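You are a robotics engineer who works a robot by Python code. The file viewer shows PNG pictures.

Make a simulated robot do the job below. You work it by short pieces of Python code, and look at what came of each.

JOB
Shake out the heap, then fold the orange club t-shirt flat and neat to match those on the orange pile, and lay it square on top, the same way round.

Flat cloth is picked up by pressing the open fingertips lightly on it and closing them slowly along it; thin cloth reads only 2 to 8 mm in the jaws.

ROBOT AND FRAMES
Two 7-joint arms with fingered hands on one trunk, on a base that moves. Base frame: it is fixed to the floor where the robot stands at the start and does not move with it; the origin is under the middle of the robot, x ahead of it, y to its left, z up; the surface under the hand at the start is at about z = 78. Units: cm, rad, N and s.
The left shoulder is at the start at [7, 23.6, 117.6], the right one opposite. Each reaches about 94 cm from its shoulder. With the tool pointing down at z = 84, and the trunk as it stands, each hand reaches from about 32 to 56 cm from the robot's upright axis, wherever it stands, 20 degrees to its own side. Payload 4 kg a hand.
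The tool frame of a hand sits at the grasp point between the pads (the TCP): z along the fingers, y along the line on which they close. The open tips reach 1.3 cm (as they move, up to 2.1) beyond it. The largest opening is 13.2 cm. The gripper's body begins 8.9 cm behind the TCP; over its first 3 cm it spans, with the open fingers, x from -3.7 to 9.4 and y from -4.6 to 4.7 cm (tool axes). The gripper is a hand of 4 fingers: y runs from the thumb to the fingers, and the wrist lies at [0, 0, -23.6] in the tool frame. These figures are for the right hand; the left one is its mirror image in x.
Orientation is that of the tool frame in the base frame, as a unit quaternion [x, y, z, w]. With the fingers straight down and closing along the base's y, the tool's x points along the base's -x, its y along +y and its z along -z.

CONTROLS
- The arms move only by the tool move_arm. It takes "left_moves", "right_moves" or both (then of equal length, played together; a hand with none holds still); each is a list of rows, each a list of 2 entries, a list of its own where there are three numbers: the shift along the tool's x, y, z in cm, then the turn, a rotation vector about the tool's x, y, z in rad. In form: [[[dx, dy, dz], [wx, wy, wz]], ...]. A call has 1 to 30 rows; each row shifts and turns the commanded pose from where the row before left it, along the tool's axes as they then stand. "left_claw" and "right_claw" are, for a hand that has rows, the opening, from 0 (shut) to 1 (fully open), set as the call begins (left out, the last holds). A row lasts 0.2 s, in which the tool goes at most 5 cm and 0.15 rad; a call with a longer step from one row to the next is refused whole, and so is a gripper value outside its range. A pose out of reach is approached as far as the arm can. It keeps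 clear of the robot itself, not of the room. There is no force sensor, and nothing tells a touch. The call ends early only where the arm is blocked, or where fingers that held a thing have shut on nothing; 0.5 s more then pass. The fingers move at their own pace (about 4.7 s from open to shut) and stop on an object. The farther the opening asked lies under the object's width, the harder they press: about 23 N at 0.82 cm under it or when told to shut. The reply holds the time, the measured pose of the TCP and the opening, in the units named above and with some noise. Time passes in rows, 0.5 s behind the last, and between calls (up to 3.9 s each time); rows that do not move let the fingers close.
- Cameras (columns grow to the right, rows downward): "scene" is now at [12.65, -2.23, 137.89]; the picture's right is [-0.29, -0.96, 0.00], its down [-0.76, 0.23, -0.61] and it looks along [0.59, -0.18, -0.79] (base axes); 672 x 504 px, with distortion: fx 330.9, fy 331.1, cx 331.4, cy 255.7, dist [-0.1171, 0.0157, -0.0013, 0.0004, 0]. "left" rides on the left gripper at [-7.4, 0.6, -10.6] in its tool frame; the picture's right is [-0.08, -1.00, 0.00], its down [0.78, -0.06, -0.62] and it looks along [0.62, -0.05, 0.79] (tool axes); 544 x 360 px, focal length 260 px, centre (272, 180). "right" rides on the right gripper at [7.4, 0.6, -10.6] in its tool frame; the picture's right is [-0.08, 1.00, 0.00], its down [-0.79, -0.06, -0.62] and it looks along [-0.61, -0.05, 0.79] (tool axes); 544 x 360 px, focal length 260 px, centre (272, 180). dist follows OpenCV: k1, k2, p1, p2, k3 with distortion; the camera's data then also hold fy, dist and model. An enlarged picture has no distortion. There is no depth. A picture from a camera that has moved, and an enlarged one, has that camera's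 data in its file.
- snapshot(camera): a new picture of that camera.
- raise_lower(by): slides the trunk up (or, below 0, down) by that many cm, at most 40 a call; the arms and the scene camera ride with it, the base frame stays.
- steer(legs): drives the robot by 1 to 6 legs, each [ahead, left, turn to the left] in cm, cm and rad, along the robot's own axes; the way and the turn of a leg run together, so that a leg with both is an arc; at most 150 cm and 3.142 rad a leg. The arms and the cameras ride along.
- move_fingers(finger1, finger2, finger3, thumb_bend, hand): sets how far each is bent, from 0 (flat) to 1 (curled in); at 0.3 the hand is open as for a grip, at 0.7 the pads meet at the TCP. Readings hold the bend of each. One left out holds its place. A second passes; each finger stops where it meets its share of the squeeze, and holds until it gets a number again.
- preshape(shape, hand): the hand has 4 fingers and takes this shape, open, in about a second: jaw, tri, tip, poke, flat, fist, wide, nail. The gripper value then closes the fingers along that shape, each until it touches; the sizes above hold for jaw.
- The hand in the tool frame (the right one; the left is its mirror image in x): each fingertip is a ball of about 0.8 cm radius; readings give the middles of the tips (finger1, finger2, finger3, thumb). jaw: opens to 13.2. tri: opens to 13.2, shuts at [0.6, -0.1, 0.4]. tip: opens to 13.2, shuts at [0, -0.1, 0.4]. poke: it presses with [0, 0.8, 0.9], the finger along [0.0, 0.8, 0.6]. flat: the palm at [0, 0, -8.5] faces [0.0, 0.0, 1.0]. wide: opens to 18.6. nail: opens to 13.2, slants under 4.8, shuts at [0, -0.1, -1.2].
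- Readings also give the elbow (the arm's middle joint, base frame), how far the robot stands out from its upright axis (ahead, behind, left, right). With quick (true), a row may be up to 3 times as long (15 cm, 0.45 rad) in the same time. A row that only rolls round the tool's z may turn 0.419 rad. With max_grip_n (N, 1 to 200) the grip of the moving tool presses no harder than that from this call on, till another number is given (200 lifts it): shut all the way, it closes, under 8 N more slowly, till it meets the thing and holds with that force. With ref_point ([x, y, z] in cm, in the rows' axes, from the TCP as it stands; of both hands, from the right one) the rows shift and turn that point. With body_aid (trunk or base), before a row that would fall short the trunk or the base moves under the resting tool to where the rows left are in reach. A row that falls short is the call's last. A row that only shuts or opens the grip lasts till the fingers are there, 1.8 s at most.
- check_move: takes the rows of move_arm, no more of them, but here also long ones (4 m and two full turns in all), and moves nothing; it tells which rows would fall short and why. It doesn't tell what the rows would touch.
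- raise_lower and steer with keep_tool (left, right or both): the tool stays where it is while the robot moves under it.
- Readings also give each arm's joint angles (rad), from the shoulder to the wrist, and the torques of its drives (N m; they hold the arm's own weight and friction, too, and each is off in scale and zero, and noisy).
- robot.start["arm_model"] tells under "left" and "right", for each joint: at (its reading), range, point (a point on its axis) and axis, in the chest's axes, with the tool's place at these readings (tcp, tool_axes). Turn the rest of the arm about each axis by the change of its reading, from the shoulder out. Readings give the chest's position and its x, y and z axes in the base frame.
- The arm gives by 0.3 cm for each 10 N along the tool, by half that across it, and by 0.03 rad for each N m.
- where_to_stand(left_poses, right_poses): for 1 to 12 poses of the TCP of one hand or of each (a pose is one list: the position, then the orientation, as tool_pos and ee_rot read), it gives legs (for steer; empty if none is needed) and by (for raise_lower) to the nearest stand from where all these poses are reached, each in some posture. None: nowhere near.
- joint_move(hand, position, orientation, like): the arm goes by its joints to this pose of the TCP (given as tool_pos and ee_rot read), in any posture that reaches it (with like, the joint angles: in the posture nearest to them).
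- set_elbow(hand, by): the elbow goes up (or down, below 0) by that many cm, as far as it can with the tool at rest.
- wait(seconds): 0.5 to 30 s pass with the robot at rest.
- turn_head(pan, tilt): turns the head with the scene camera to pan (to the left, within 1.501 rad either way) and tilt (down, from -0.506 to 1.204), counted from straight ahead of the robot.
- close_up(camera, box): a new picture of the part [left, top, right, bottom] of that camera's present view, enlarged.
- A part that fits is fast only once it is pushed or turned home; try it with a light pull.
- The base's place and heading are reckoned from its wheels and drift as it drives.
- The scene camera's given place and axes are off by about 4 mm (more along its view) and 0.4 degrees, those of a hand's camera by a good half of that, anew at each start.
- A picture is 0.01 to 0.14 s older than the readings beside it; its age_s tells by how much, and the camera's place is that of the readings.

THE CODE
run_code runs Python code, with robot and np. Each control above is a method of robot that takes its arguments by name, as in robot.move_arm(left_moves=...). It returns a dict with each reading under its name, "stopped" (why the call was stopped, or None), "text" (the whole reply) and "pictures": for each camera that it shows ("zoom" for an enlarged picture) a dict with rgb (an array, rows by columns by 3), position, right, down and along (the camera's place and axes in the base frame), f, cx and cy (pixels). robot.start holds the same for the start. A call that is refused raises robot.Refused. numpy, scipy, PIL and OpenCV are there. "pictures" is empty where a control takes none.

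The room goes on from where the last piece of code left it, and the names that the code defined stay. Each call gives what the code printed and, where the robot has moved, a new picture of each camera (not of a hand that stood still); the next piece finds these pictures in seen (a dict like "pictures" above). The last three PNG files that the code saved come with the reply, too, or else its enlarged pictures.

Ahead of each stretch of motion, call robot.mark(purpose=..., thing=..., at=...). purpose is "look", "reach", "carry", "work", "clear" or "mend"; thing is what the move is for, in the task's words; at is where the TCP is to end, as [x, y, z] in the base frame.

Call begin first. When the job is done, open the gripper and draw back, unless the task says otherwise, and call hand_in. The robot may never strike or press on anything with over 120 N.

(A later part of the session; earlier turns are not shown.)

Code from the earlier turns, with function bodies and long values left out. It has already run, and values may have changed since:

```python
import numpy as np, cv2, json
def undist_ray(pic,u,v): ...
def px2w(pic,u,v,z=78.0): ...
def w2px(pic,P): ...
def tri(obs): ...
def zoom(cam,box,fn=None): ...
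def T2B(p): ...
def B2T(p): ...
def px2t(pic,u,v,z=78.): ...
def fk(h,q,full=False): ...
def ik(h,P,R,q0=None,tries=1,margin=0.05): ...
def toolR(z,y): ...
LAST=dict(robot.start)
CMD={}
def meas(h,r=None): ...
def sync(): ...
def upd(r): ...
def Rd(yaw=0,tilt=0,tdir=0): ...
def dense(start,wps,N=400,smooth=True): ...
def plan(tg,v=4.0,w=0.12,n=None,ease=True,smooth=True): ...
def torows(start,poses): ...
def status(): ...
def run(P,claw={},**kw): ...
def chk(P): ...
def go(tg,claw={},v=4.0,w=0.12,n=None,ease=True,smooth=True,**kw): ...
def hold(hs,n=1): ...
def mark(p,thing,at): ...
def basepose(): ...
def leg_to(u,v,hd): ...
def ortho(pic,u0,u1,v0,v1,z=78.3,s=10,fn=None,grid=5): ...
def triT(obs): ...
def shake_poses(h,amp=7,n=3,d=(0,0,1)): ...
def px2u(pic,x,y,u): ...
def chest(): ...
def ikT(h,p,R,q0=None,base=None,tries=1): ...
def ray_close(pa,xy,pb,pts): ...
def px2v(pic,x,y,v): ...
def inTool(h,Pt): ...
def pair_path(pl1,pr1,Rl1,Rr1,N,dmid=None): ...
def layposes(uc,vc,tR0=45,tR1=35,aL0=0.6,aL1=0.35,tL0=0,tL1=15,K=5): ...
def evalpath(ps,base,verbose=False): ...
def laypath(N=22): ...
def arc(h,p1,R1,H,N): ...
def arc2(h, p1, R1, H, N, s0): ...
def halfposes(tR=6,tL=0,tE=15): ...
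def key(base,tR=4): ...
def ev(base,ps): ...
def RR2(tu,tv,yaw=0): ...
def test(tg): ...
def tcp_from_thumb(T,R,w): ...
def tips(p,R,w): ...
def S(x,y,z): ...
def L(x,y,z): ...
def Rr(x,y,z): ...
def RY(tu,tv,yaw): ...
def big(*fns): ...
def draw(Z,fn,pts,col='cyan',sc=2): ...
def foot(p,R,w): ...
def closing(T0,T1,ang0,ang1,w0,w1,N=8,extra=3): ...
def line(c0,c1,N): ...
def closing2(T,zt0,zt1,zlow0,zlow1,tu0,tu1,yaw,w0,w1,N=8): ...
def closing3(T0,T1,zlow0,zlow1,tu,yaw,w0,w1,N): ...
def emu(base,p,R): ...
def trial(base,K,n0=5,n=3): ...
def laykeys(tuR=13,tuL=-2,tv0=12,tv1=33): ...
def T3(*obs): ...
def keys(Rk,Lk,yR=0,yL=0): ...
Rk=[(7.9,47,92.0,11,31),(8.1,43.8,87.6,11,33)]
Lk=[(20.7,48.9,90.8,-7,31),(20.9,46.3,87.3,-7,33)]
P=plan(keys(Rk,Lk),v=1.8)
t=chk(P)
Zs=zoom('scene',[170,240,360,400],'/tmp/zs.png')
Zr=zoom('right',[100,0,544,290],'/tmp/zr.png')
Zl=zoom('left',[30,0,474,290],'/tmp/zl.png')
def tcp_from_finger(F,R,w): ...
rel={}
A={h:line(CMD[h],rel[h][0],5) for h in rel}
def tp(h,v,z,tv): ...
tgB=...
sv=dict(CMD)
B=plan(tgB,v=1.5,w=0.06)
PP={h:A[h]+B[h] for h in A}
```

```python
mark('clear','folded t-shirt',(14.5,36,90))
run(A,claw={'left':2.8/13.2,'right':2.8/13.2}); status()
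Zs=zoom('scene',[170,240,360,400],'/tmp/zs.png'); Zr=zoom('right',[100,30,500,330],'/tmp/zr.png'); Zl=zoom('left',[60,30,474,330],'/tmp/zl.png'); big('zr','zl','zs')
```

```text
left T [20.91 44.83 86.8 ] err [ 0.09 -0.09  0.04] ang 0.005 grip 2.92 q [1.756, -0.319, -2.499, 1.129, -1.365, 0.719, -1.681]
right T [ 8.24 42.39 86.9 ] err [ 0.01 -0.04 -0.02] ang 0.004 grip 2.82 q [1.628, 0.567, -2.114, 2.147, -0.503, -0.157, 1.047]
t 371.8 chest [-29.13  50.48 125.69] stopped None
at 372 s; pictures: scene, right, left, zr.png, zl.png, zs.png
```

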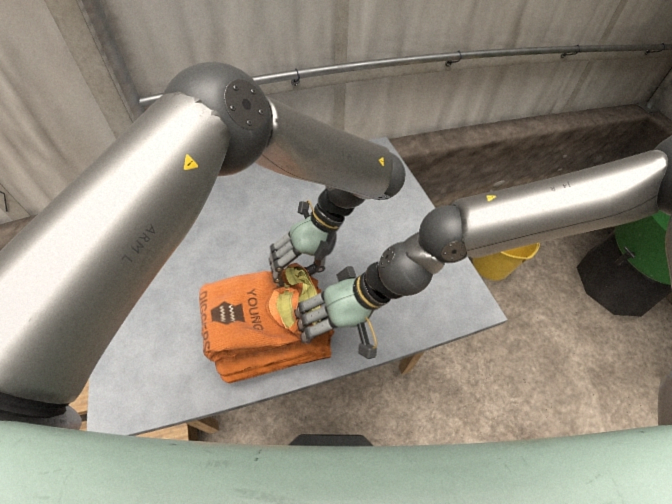

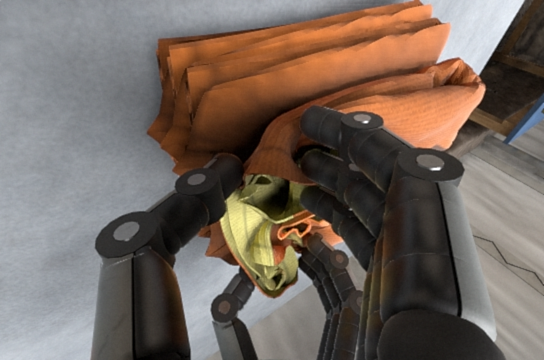

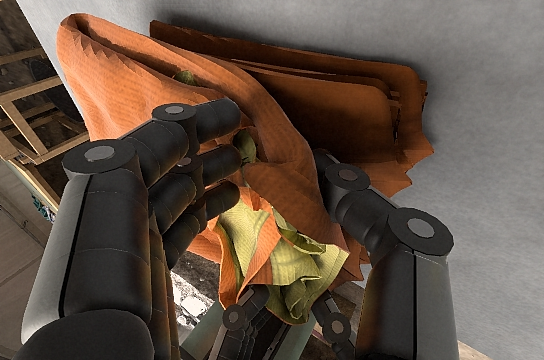

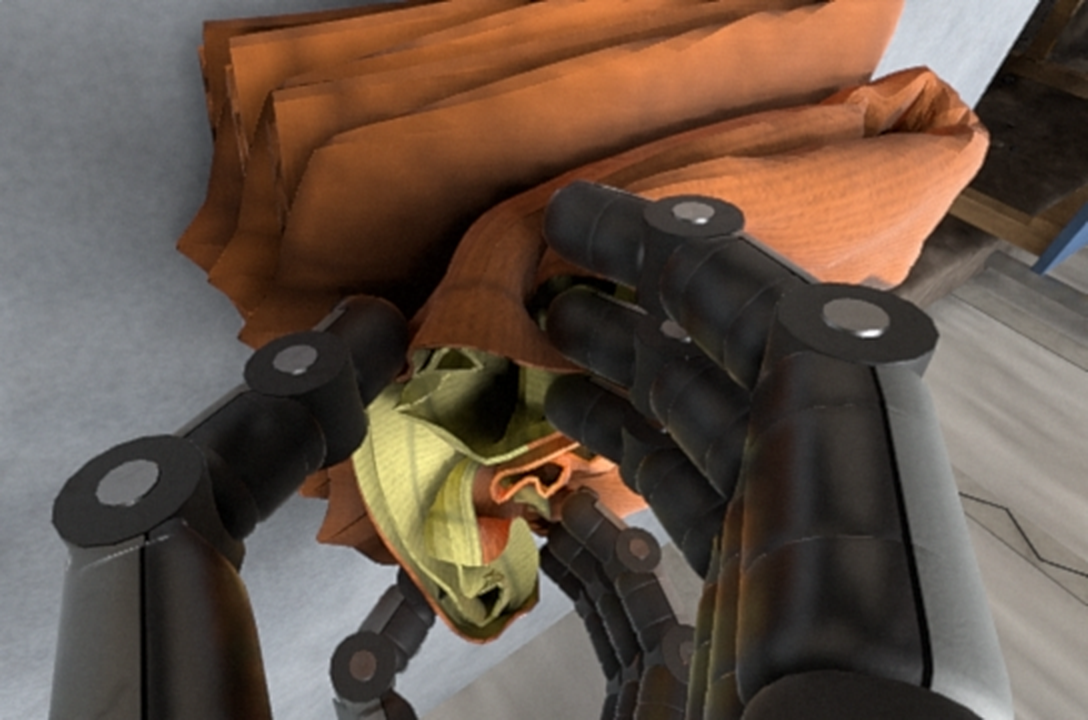

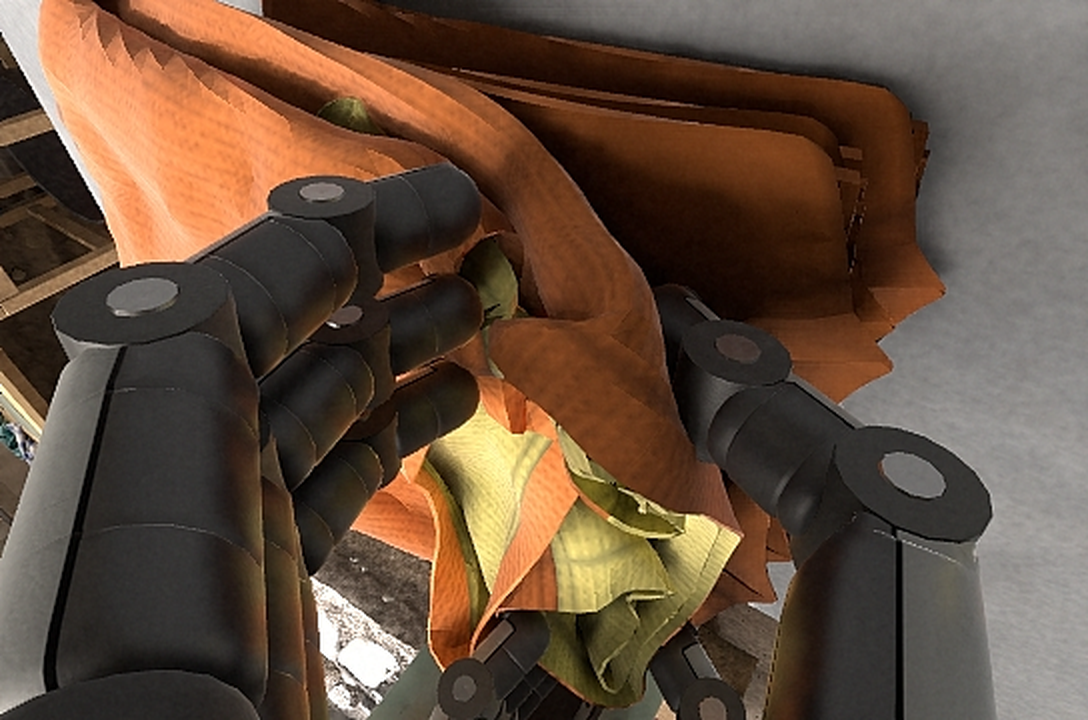

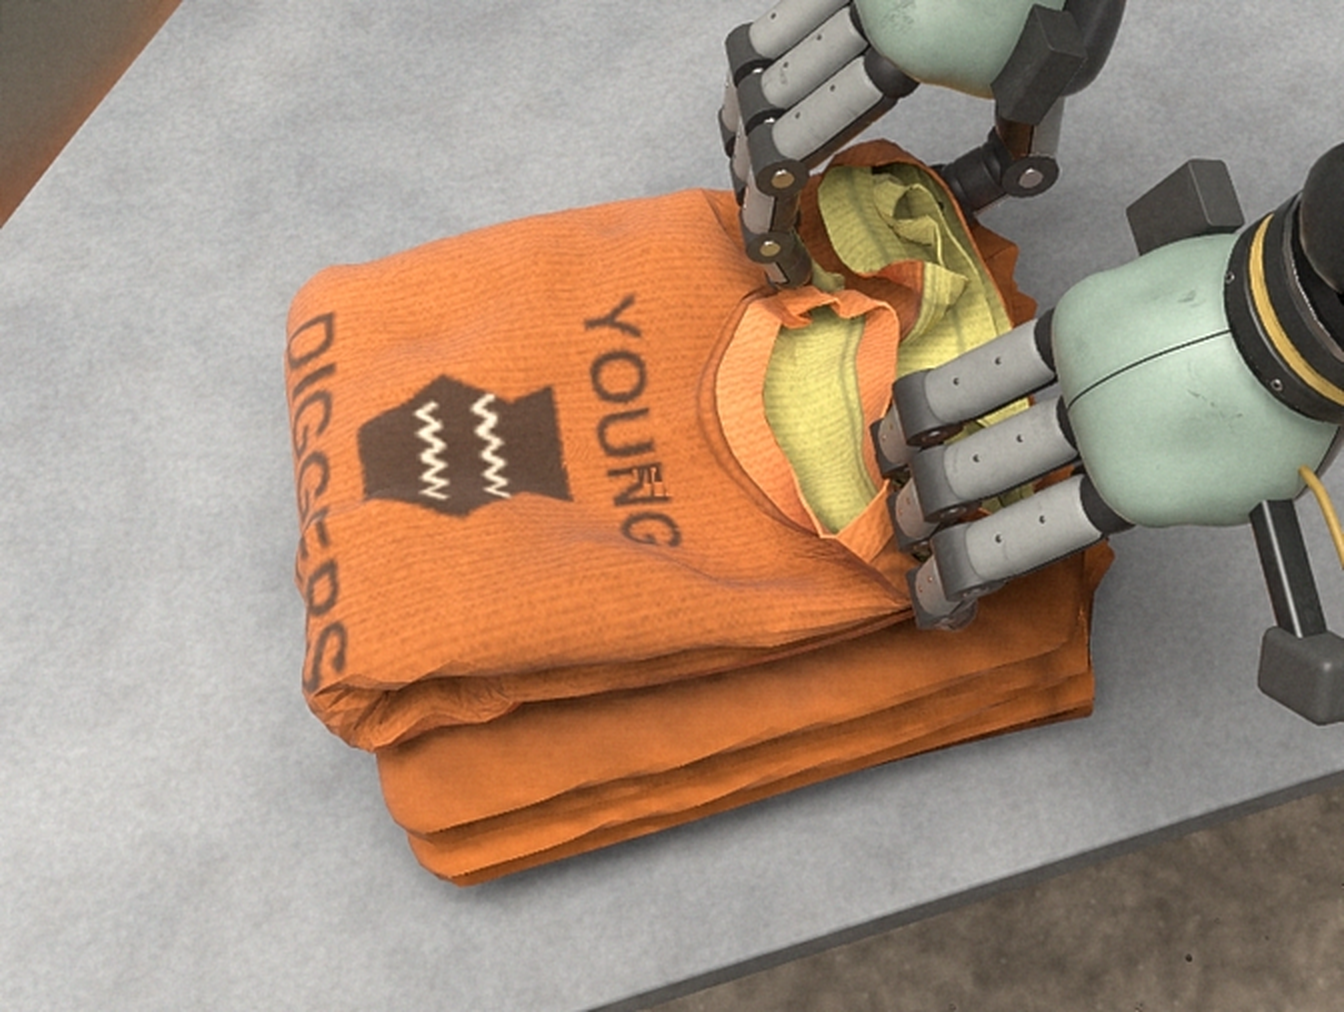

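```python
tgB={'right':[tp('right',37.8,85.4,28),tp('right',34.3,86.1,21),tp('right',33.3,89.3,13)],'left':[tp('left',39.3,85.4,25),tp('left',35,86.2,15),tp('left',34,89.5,8)]}
B=plan(tgB,v=1.5,w=0.06)
t=chk(B); print(len(B['left']),t[:100]); assert t.startswith('every')
run(B); status()
Zs=zoom('scene',[170,240,360,400],'/tmp/zs.png'); Zr=zoom('right',[150,0,544,260],'/tmp/zr.png'); Zl=zoom('left',[0,0,394,260],'/tmp/zl.png'); big('zr','zl','zs')
```

```text
10 every row is in reach
left fingertips at the last pose, as now bent (base frame): [[58.2, 6.2, 89.8]
left T [20.79 36.22 90.21] err [ 0.08 -0.07 -0.03] ang 0.005 grip 2.92 q [1.845, -0.056, -2.178, 1.342, -1.152, 0.531, -1.491]
right T [ 8.39 35.51 90.21] err [ 0.03 -0.   -0.01] ang 0.004 grip 2.82 q [1.868, 0.473, -2.11, 2.241, -0.838, -0.178, 1.353]
t 374.4 chest [-29.08  50.55 125.62] stopped None
at 374 s; pictures: scene, right, left, zr.png, zl.png, zs.png
```

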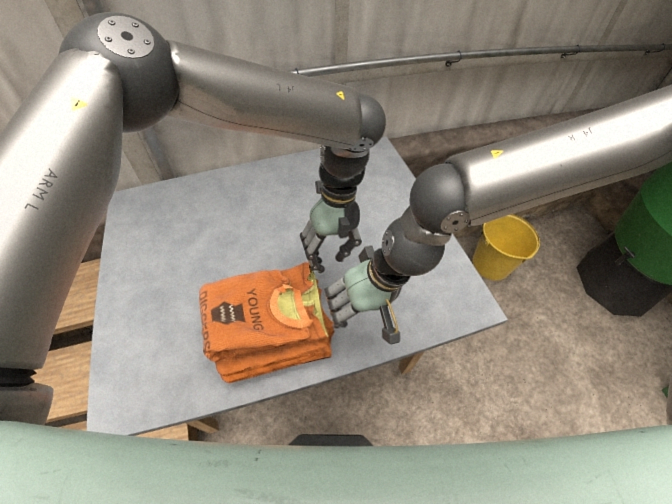

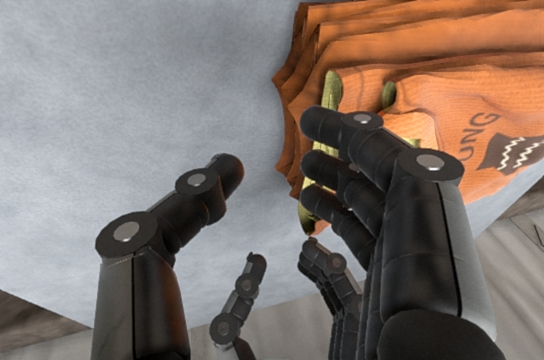

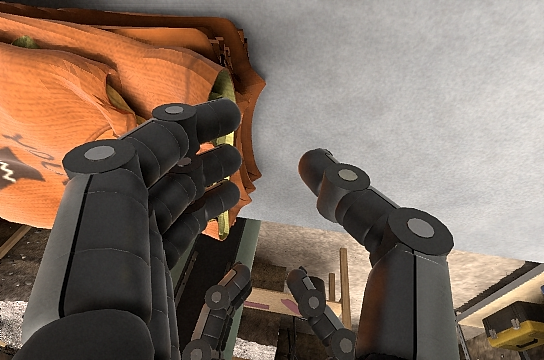

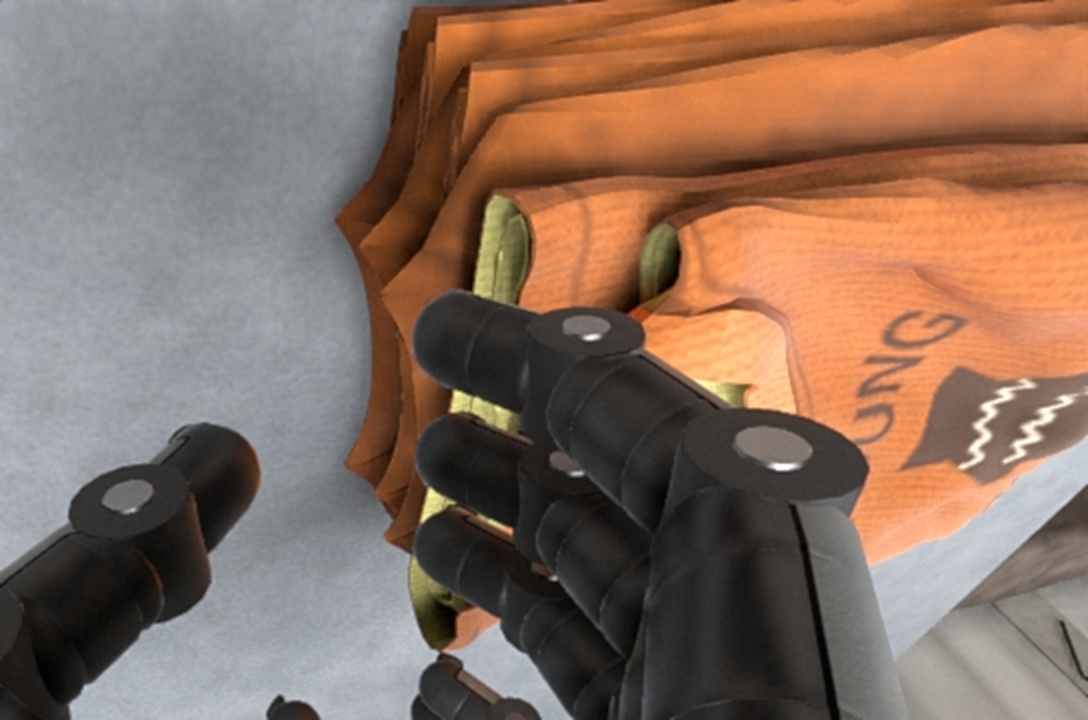

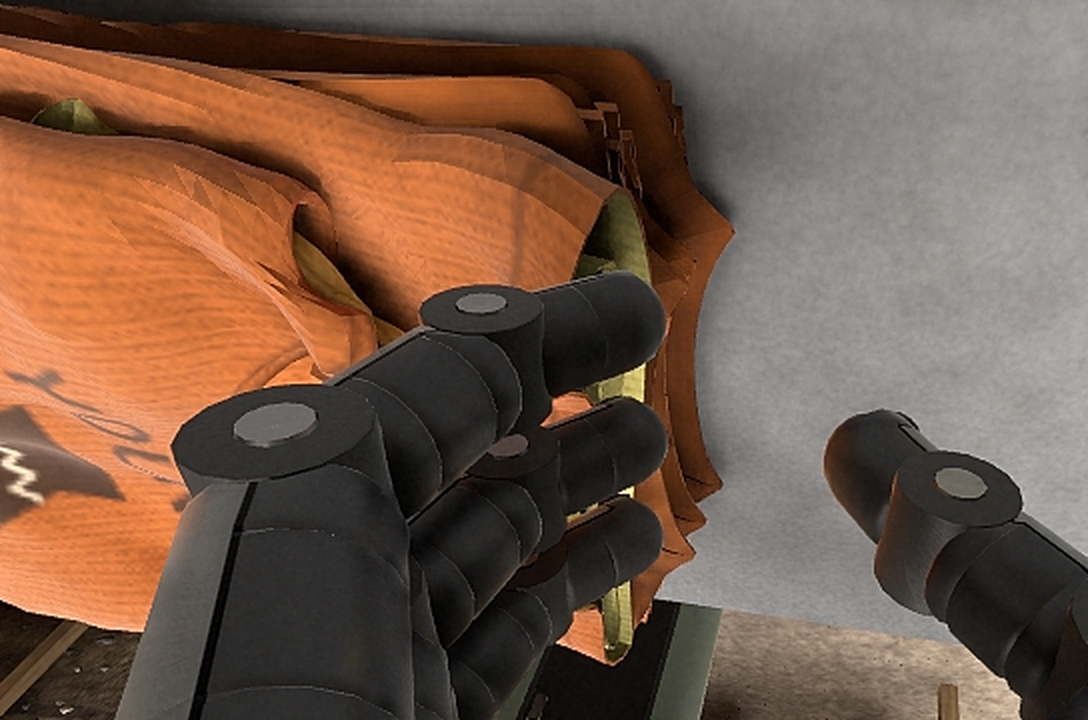

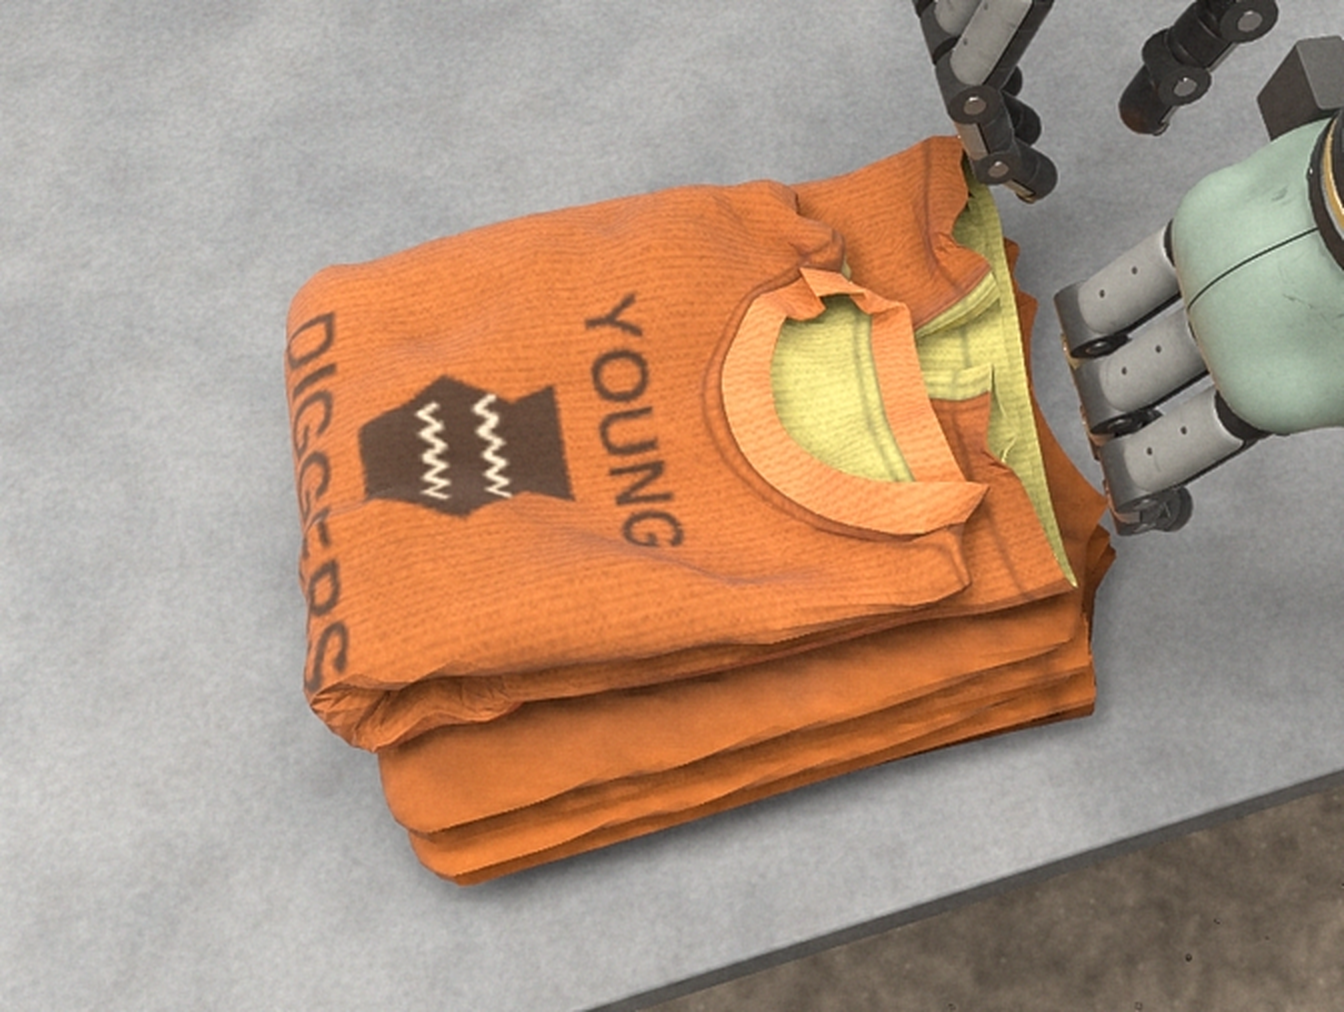

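```python
o=ortho(Zs,0,32,34,70,z=85.7,s=30,fn='/tmp/o1.png')
print('near hem corner',T3((Zs,1076,586),(Zr,492,196)),'near shoulder',T3((Zs,968,586),(Zr,660,222)))
print('far hem corner',T3((Zs,958,138),(Zl,612,190),(Zr,445,648)),'far shoulder',T3((Zs,795,192),(Zl,300,203)))
print('vase top',T3((Zs,572,499),(Zr,958,368)),T3((Zs,553,386),(Zr,903,467)))
print('near collar tip',S(990,484,86),'far',S(802,270,87),S(843,240,86.5))
print('near collar base',T3((Zs,945,528),(Zr,668,305)))
Z1=zoom('scene',[270,255,330,305],'/tmp/z1.png'); Z2=zoom('left',[70,40,200,150],'/tmp/z2.png'); big('z2')
```

```text
near hem corner (array([ 6.6, 40.6, 84.4]), array([0.42, 0.42])) near shoulder (array([ 7. , 44. , 85.9]), array([0.42, 0.42]))
far hem corner (array([23.4, 40. , 86.2]), array([0.43, 0.3 , 0.4 ])) far shoulder (array([22.5, 46.4, 86.2]), array([0.1, 0.1]))
vase top (array([13.1, 55.4, 86.5]), array([0.38, 0.38])) (array([16.9, 55.3, 87.2]), array([0.3, 0.3]))
near collar tip [ 9.7 42.5 86. ] far [18.7 46.7 87. ] [19.7 45.1 86.5]
near collar base (array([ 8.6, 44.2, 86.8]), array([0.38, 0.38]))
at 374 s; pictures: o1.png, z1.png, z2.png
```

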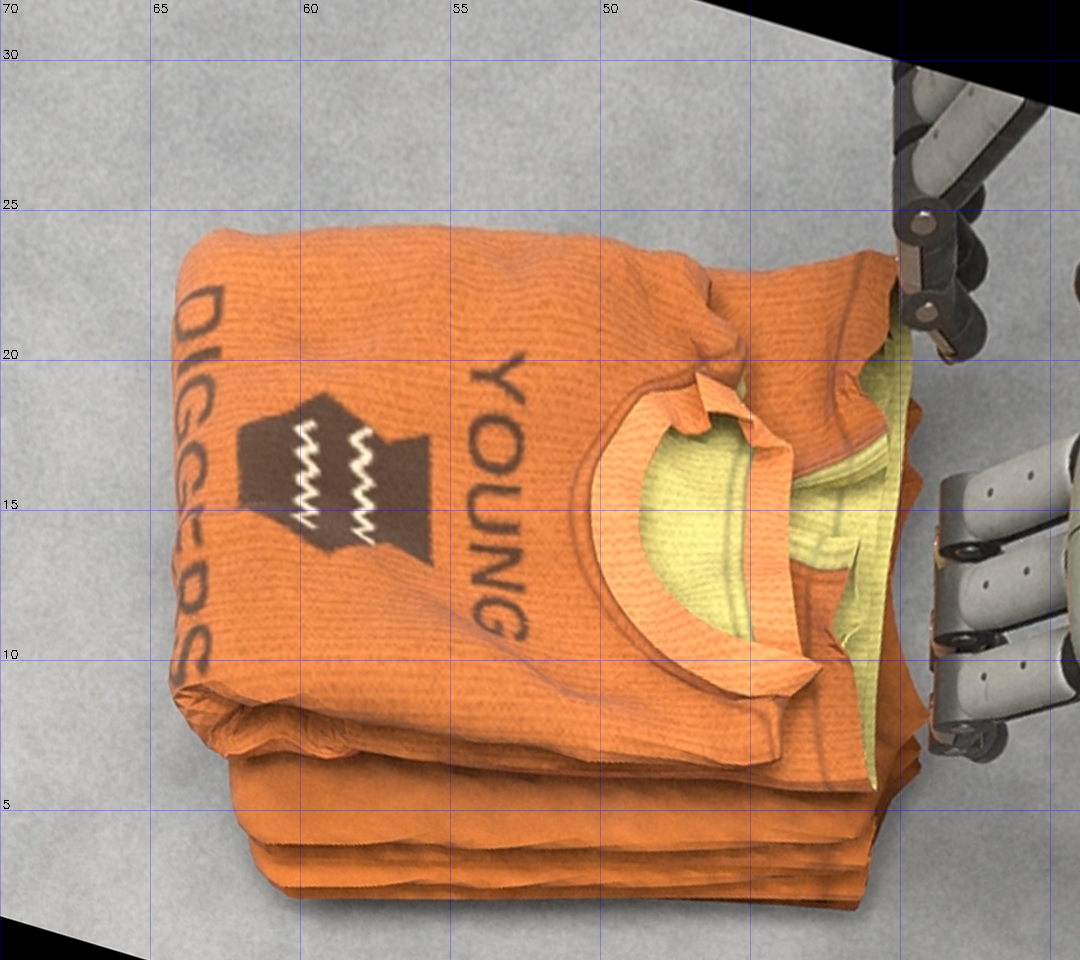

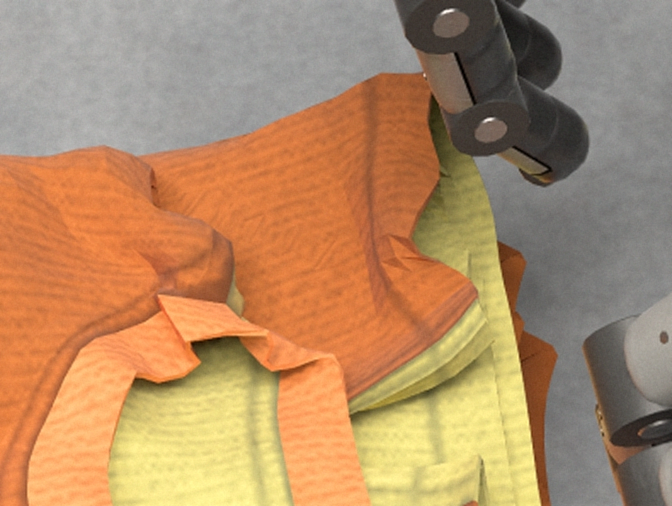

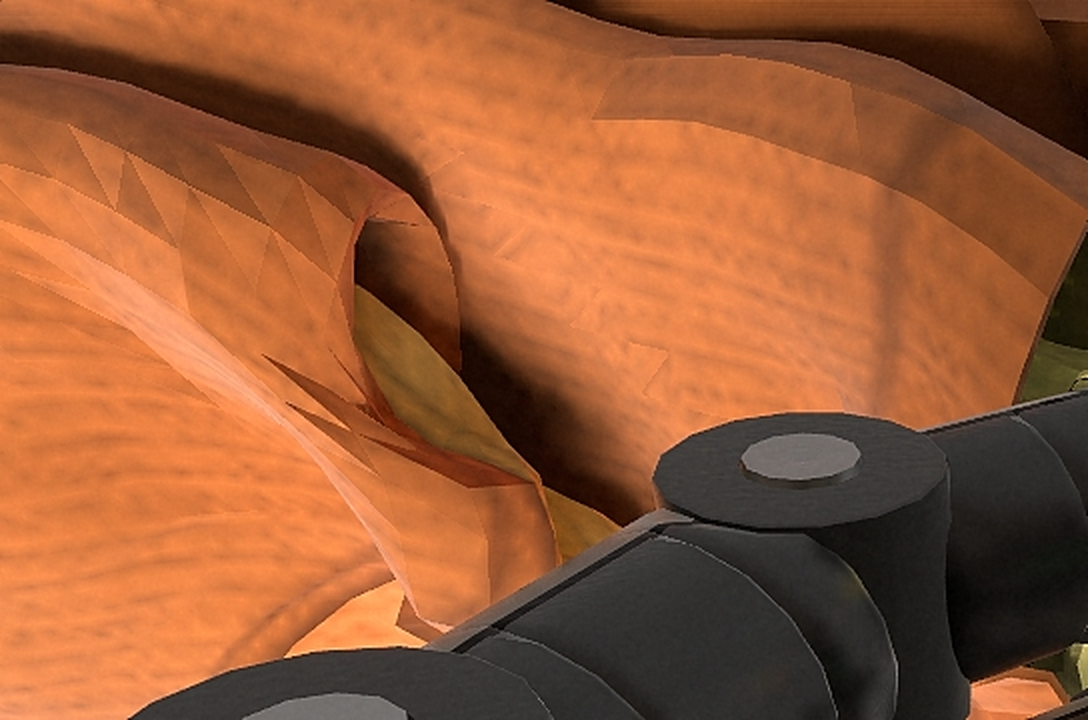

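```python
def poseTF(T,F,tu=0):
    T=np.array(T,float); F=np.array(F,float); d=F-T; L_=np.linalg.norm(d); y=d/L_; w=L_-1.75
    z=np.array([np.tan(np.radians(tu)),0,-1.]); z-=y*(z@y); z/=np.linalg.norm(z); R=np.stack([np.cross(y,z),y,z],1)
    return (T+y*(w/2+0.97)-z*0.46,R),w
TRp=np.array((7.4,41.3,84.5)); FR0=np.array((8.5,46.8,85.9)); FR1=np.array((8.2,44.6,85.8))
TLp=np.array((22.2,41.0,85.0)); FL0=np.array((21.4,49.0,86.3)); FL1=np.array((21.7,45.2,86.2))
(cR0,wR0),(cL0,wL0)=poseTF(TRp,FR0,4),poseTF(TLp,FL0,-1)
(cR1,wR1),(cL1,wL1)=poseTF(TRp,FR1,4),poseTF(TLp,FL1,-1)
print(wR0,wL0,wR1,wL1,cR0[0],cL0[0])
P=plan({'right':[(cR0[0]+[0,-1.5,4.6],cR0[1]),(cR0[0]+[0,0,2.5],cR0[1]),cR0],'left':[(cL0[0]+[0,-1.5,4.6],cL0[1]),(cL0[0]+[0,0,2.5],cL0[1]),cL0]},v=1.8,w=0.08)
full={'right':P['right']+line(cR0,cR1,6),'left':P['left']+line(cL0,cL1,6)}
print(len(P['left']),chk(full)[:300])
draw(Zs,'/tmp/zs.png',[t-[0,0,0.5] for t in tips(*cR0,wR0)+tips(*cL0,wL0)])
```

```text
4.031003373117855 6.394323176298936 1.885931792539571 2.646589587396125 [ 7.91 44.04 85.67] [21.81 45.02 86.12]
9 every row is in reach
left fingertips at the last pose, as now bent (base frame): [[57.6, 13.3, 86.1], [55.4, 12.5, 86.2], [53.3, 11.7, 86.2], [56.9, 8.3, 85.0]]
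right fingertips at the last pose, as now bent (base frame): [[40.2, 9.5, 85.7], [42.4, 9.3, 85.9], [44.7, 9.2, 86.1], [42.4, 5.0, 84.3]]
at 374 s; pictures: scene, zs.png
```

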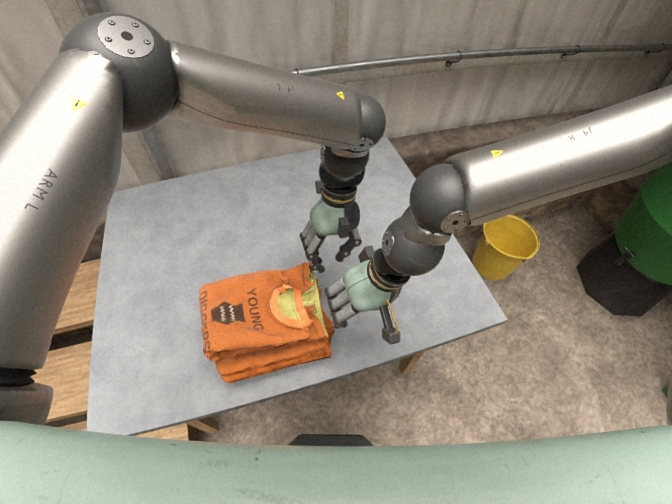

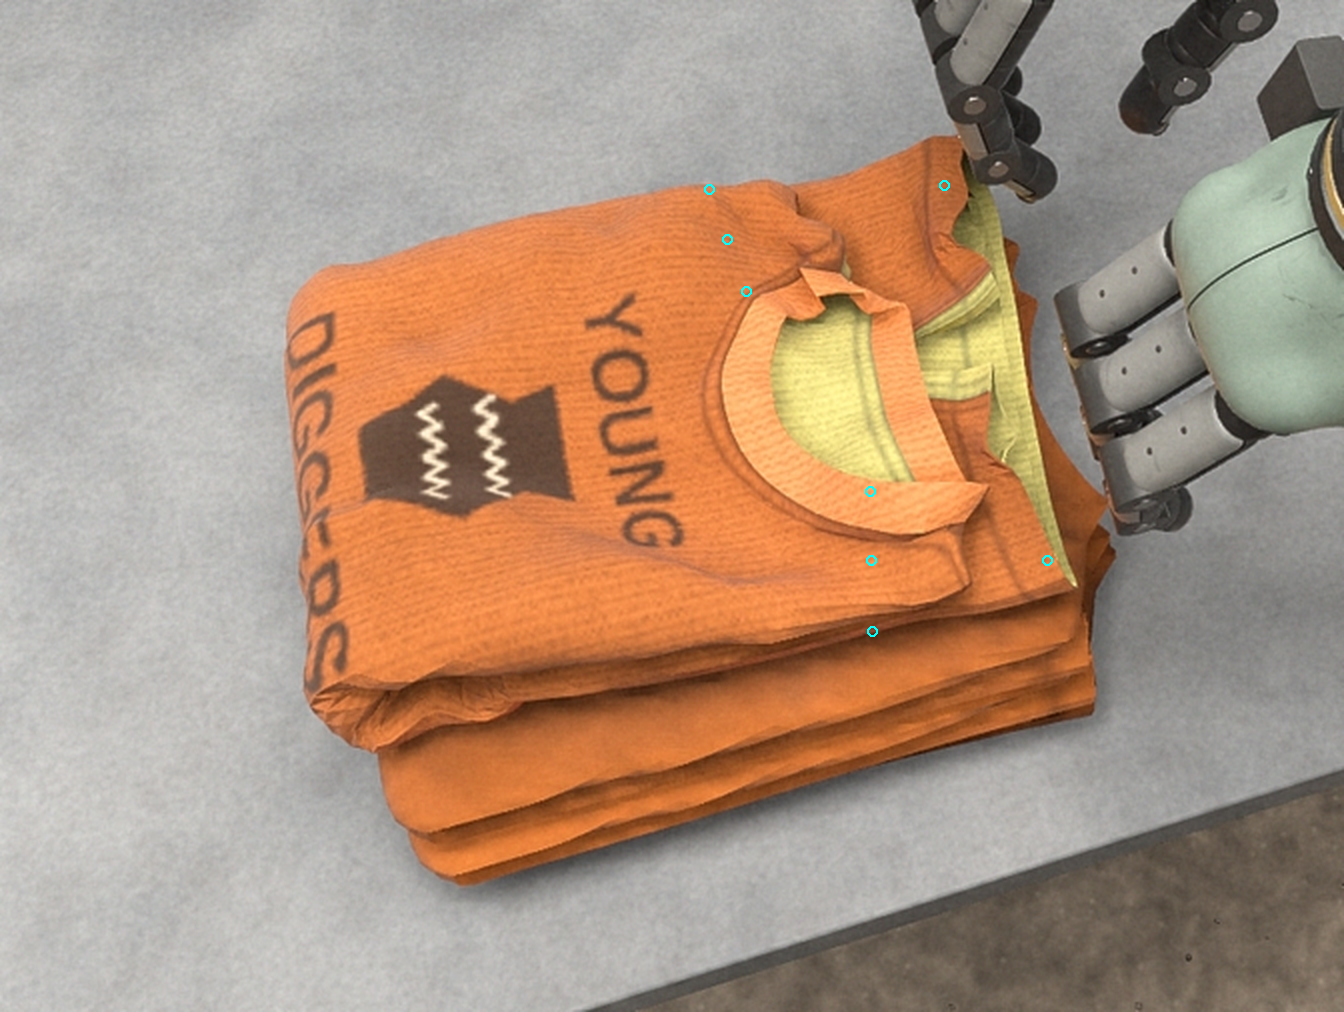

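```python
TRp=np.array((7.4,41.5,84.5))
(cR0,wR0),(cL0,wL0)=poseTF(TRp,FR0,4),poseTF(TLp,FL0,-1)
P=plan({'right':[(cR0[0]+[0,-1.5,4.6],cR0[1]),(cR0[0]+[0,0,2.5],cR0[1]),cR0],'left':[(cL0[0]+[0,-1.5,4.6],cL0[1]),(cL0[0]+[0,0,2.5],cL0[1]),cL0]},v=1.6,w=0.08)
t=chk(P); print(len(P['left']),t[:60]); assert t.startswith('every')
mark('work','shoulders of the folded t-shirt',(15,42.5,85.8))
run(P,claw={'right':wR0/13.2,'left':wL0/13.2}); status()
print({k:LAST[k] for k in LAST if 'finger' in k})
Zs=zoom('scene',[170,240,360,400],'/tmp/zs.png'); Zr=zoom('right',[130,30,460,270],'/tmp/zr.png'); Zl=zoom('left',[90,30,420,270],'/tmp/zl.png'); big('zr','zl','zs')
```

```text
10 every row is in reach
left fingertips at the last pose, as n
left T [21.84 44.98 86.09] err [ 0.04 -0.04 -0.03] ang 0.003 grip 6.32 q [1.815, 0.15, -2.215, 1.599, -1.114, 0.279, -1.353]
right T [ 7.97 44.12 85.63] err [ 0.06 -0.02 -0.04] ang 0.004 grip 3.77 q [1.728, 0.199, -2.072, 2.079, -0.848, -0.197, 1.71]
t 377.5 chest [-29.07  50.62 125.58] stopped None
{'left_fingertips': [[-2.23, 4.03, 0.46], [0.04, 4.0, 0.51], [2.24, 4.0, 0.47], [-0.04, -4.11, 0.37]], 'right_fingertips': [[2.29, 2.69, 0.58], [-0.03, 2.72, 0.48], [-2.28, 2.73, 0.6], [-0.05, -2.85, 0.43]]}
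at 378 s; pictures: scene, right, left, zr.png, zl.png, zs.png
```

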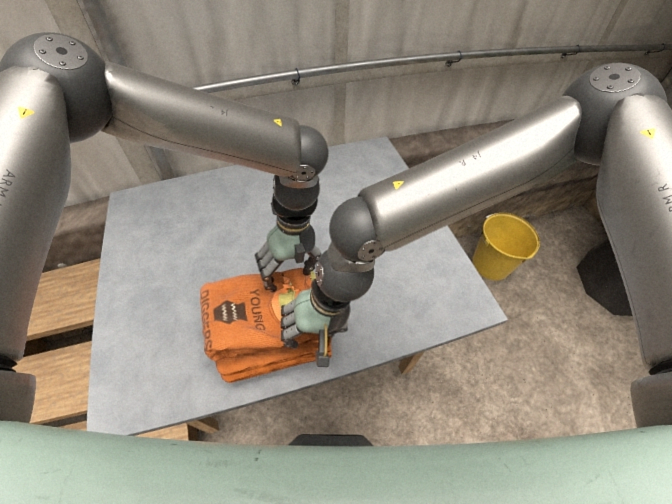

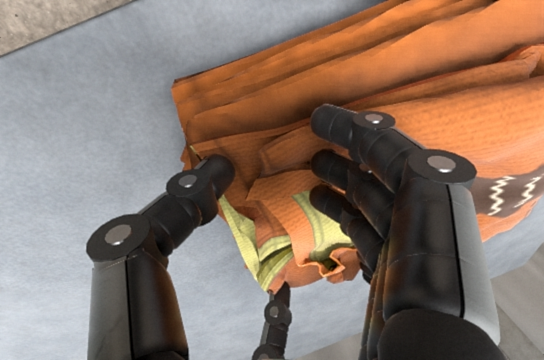

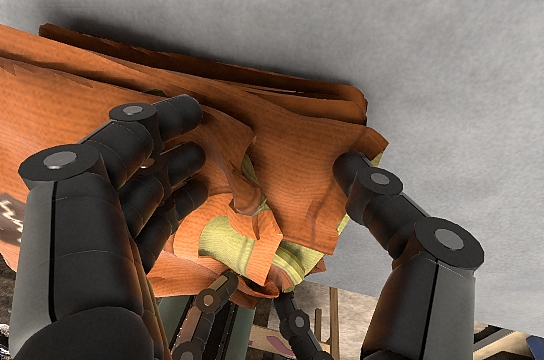

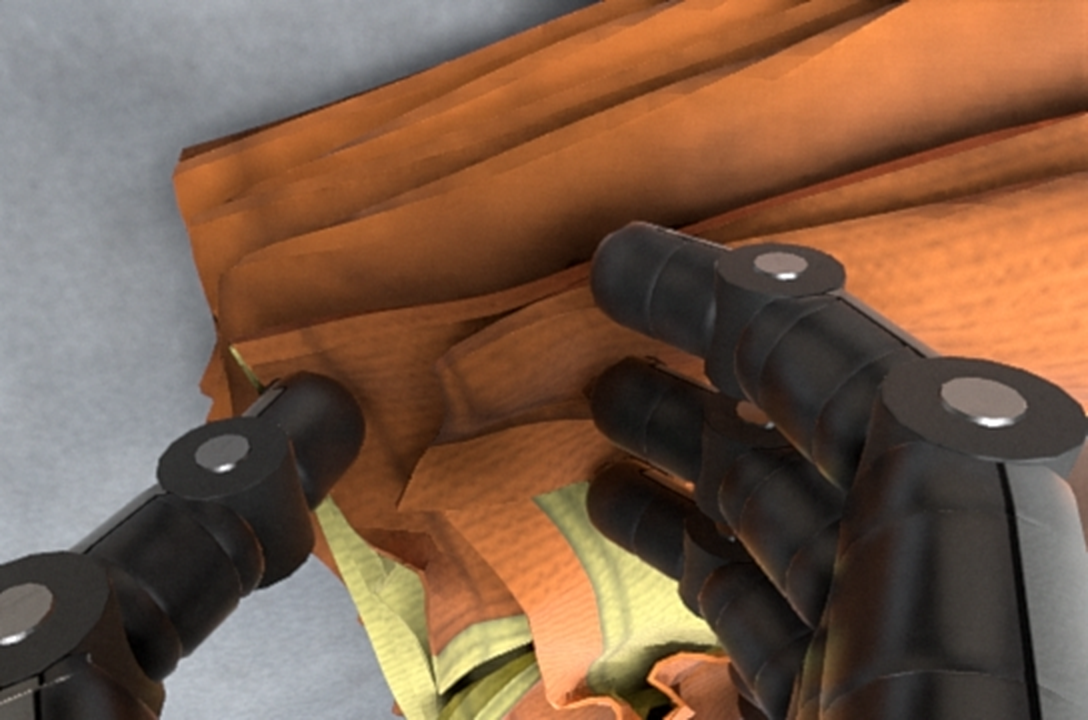

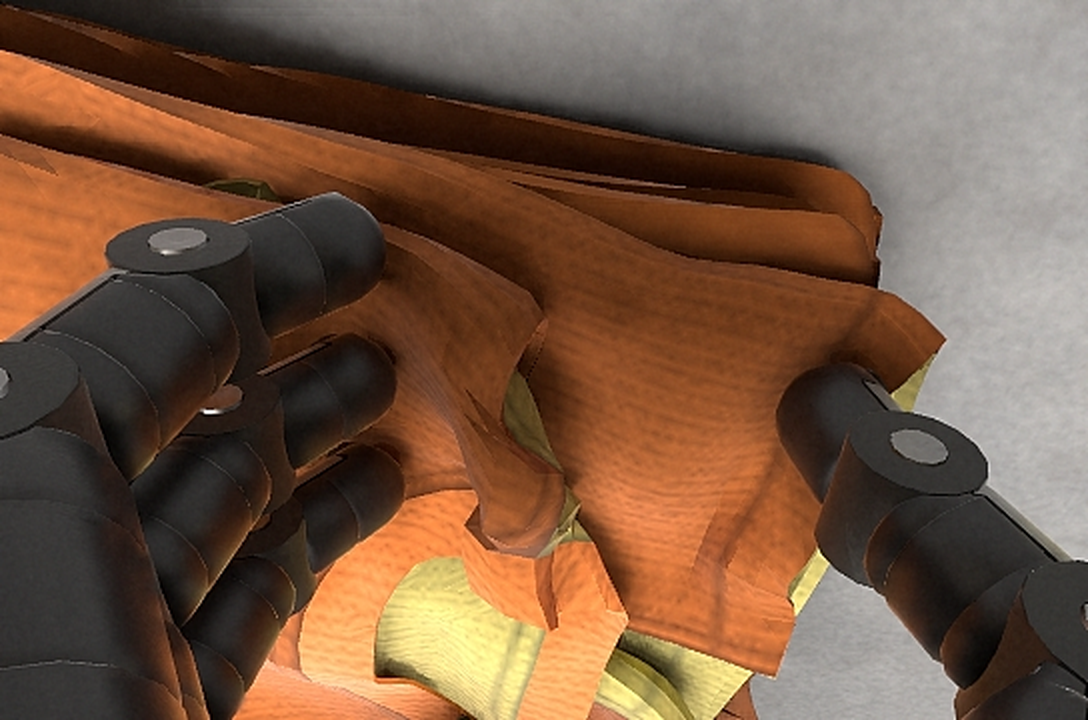

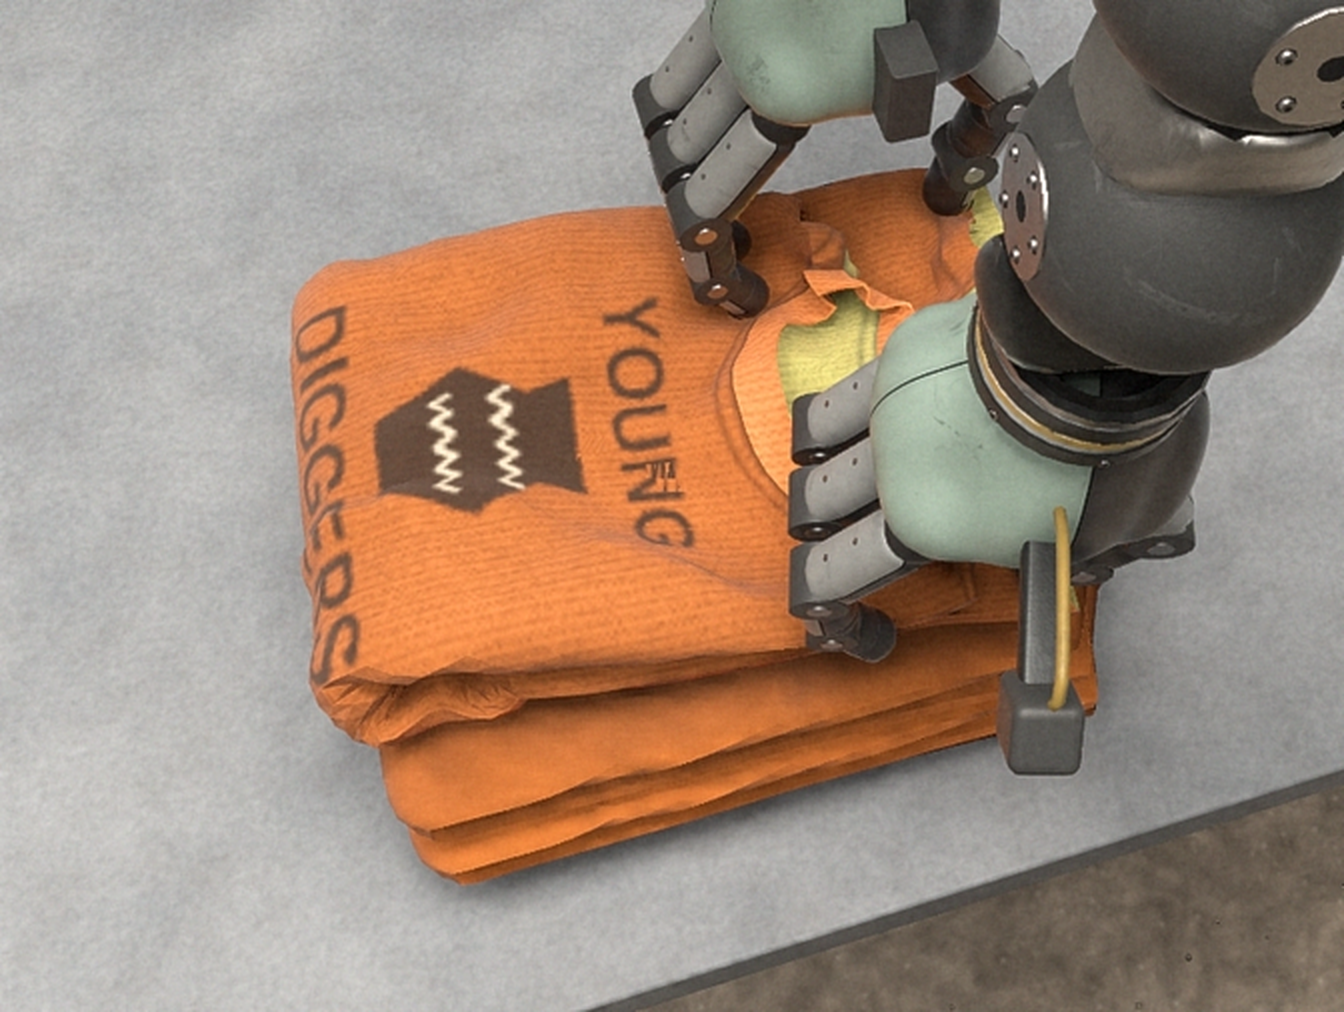

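```python
TRp=np.array((7.4,41.5,84.05)); TLp=np.array((22.2,41.0,84.5))
FR0=np.array((8.5,46.8,85.6)); FL0=np.array((21.4,49.0,85.95))
(cR0,wR0),(cL0,wL0)=poseTF(TRp,FR0,4),poseTF(TLp,FL0,-1)
run({'right':line(CMD['right'],cR0,2),'left':line(CMD['left'],cL0,2)}); status()
print({k:LAST[k] for k in LAST if 'finger' in k})
```

```text
left T [21.88 44.98 85.74] err [ 0.08 -0.03  0.05] ang 0.004 grip 6.32 q [1.808, 0.134, -2.222, 1.583, -1.121, 0.281, -1.353]
right T [ 7.9  44.1  85.31] err [-0.01 -0.02  0.02] ang 0.003 grip 3.84 q [1.712, 0.225, -2.077, 2.086, -0.82, -0.215, 1.682]
t 378.4 chest [-29.07  50.64 125.58] stopped None
{'left_fingertips': [[-2.23, 4.03, 0.46], [0.04, 4.0, 0.51], [2.24, 4.0, 0.47], [-0.04, -4.11, 0.37]], 'right_fingertips': [[2.29, 2.69, 0.58], [-0.03, 2.72, 0.48], [-2.28, 2.73, 0.6], [-0.05, -2.85, 0.43]]}
at 379 s; pictures: scene, right, left
```

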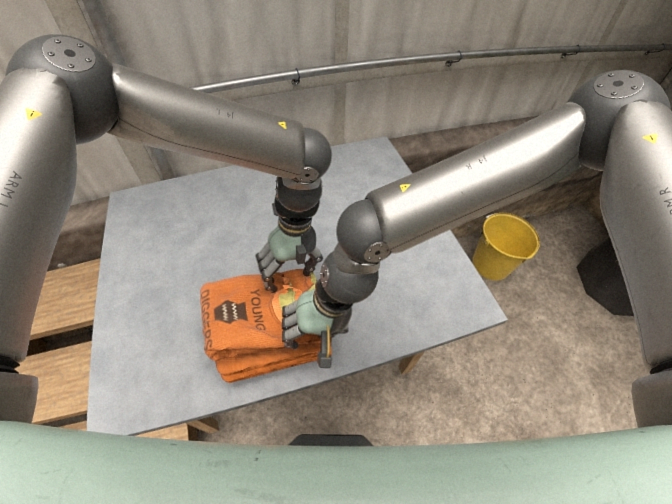

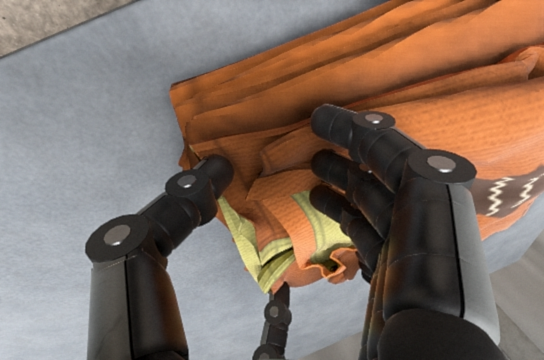

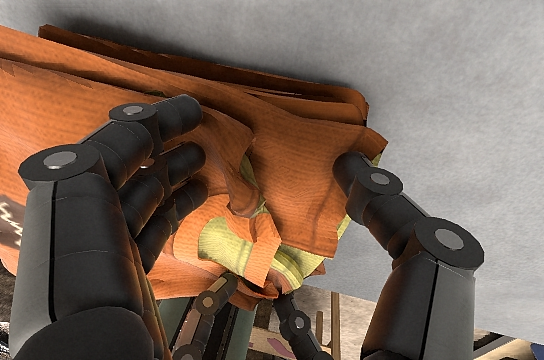

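```python
def drawrows(T,F0,F1,tu,N):
    w0=poseTF(T,F0,tu)[1]; w1=poseTF(T,F1,tu)[1]; n=max(abs(w0-w1)/0.56,1)
    return [poseTF(T,np.array(F0)+(np.array(F1)-F0)*min(1,(i+1)/n),tu)[0] for i in range(N)],w1
TRp=np.array((7.4,41.5,83.97)); TLp=np.array((22.2,41.0,84.42))
FR1=np.array((8.3,45.2,85.5)); FL1=np.array((21.55,46.7,85.9))
rR,w1R=drawrows(TRp,FR0,FR1,4,4); rL,w1L=drawrows(TLp,FL0,FL1,-1,4)
Pp={'right':rR,'left':rL}; t=chk(Pp); print(w1R,w1L,t[:60]); assert t.startswith('every')
run(Pp,claw={'right':w1R/13.2,'left':w1L/13.2}); status()
print({k:LAST[k] for k in LAST if 'finger' in k})
Zs=zoom('scene',[170,240,360,400],'/tmp/zs.png'); Zr=zoom('right',[130,30,460,270],'/tmp/zr.png'); Zl=zoom('left',[90,30,420,270],'/tmp/zl.png'); big('zr','zl','zs')
```

```text
2.353766562561767 4.174770037731426 every row is in reach
left fingertips at the last pose, as n
left T [21.93 43.79 85.57] err [ 0.05 -0.05 -0.06] ang 0.006 grip 2.92 q [1.787, 0.026, -2.239, 1.461, -1.183, 0.354, -1.361]
right T [ 7.87 43.25 85.2 ] err [ 0.07 -0.03  0.  ] ang 0.005 grip 1.97 q [1.67, 0.354, -2.094, 2.131, -0.71, -0.267, 1.585]
t 380.3 chest [-29.07  50.55 125.57] stopped None
{'left_fingertips': [[-2.27, 1.98, 0.4], [0.01, 1.99, 0.43], [2.3, 2.15, 0.43], [-0.06, -1.82, 0.09]], 'right_fingertips': [[2.3, 1.47, 0.39], [0.04, 1.84, 0.44], [-2.23, 1.47, 0.4], [-0.02, -1.38, 0.17]]}
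at 381 s; pictures: scene, right, left, zr.png, zl.png, zs.png
```

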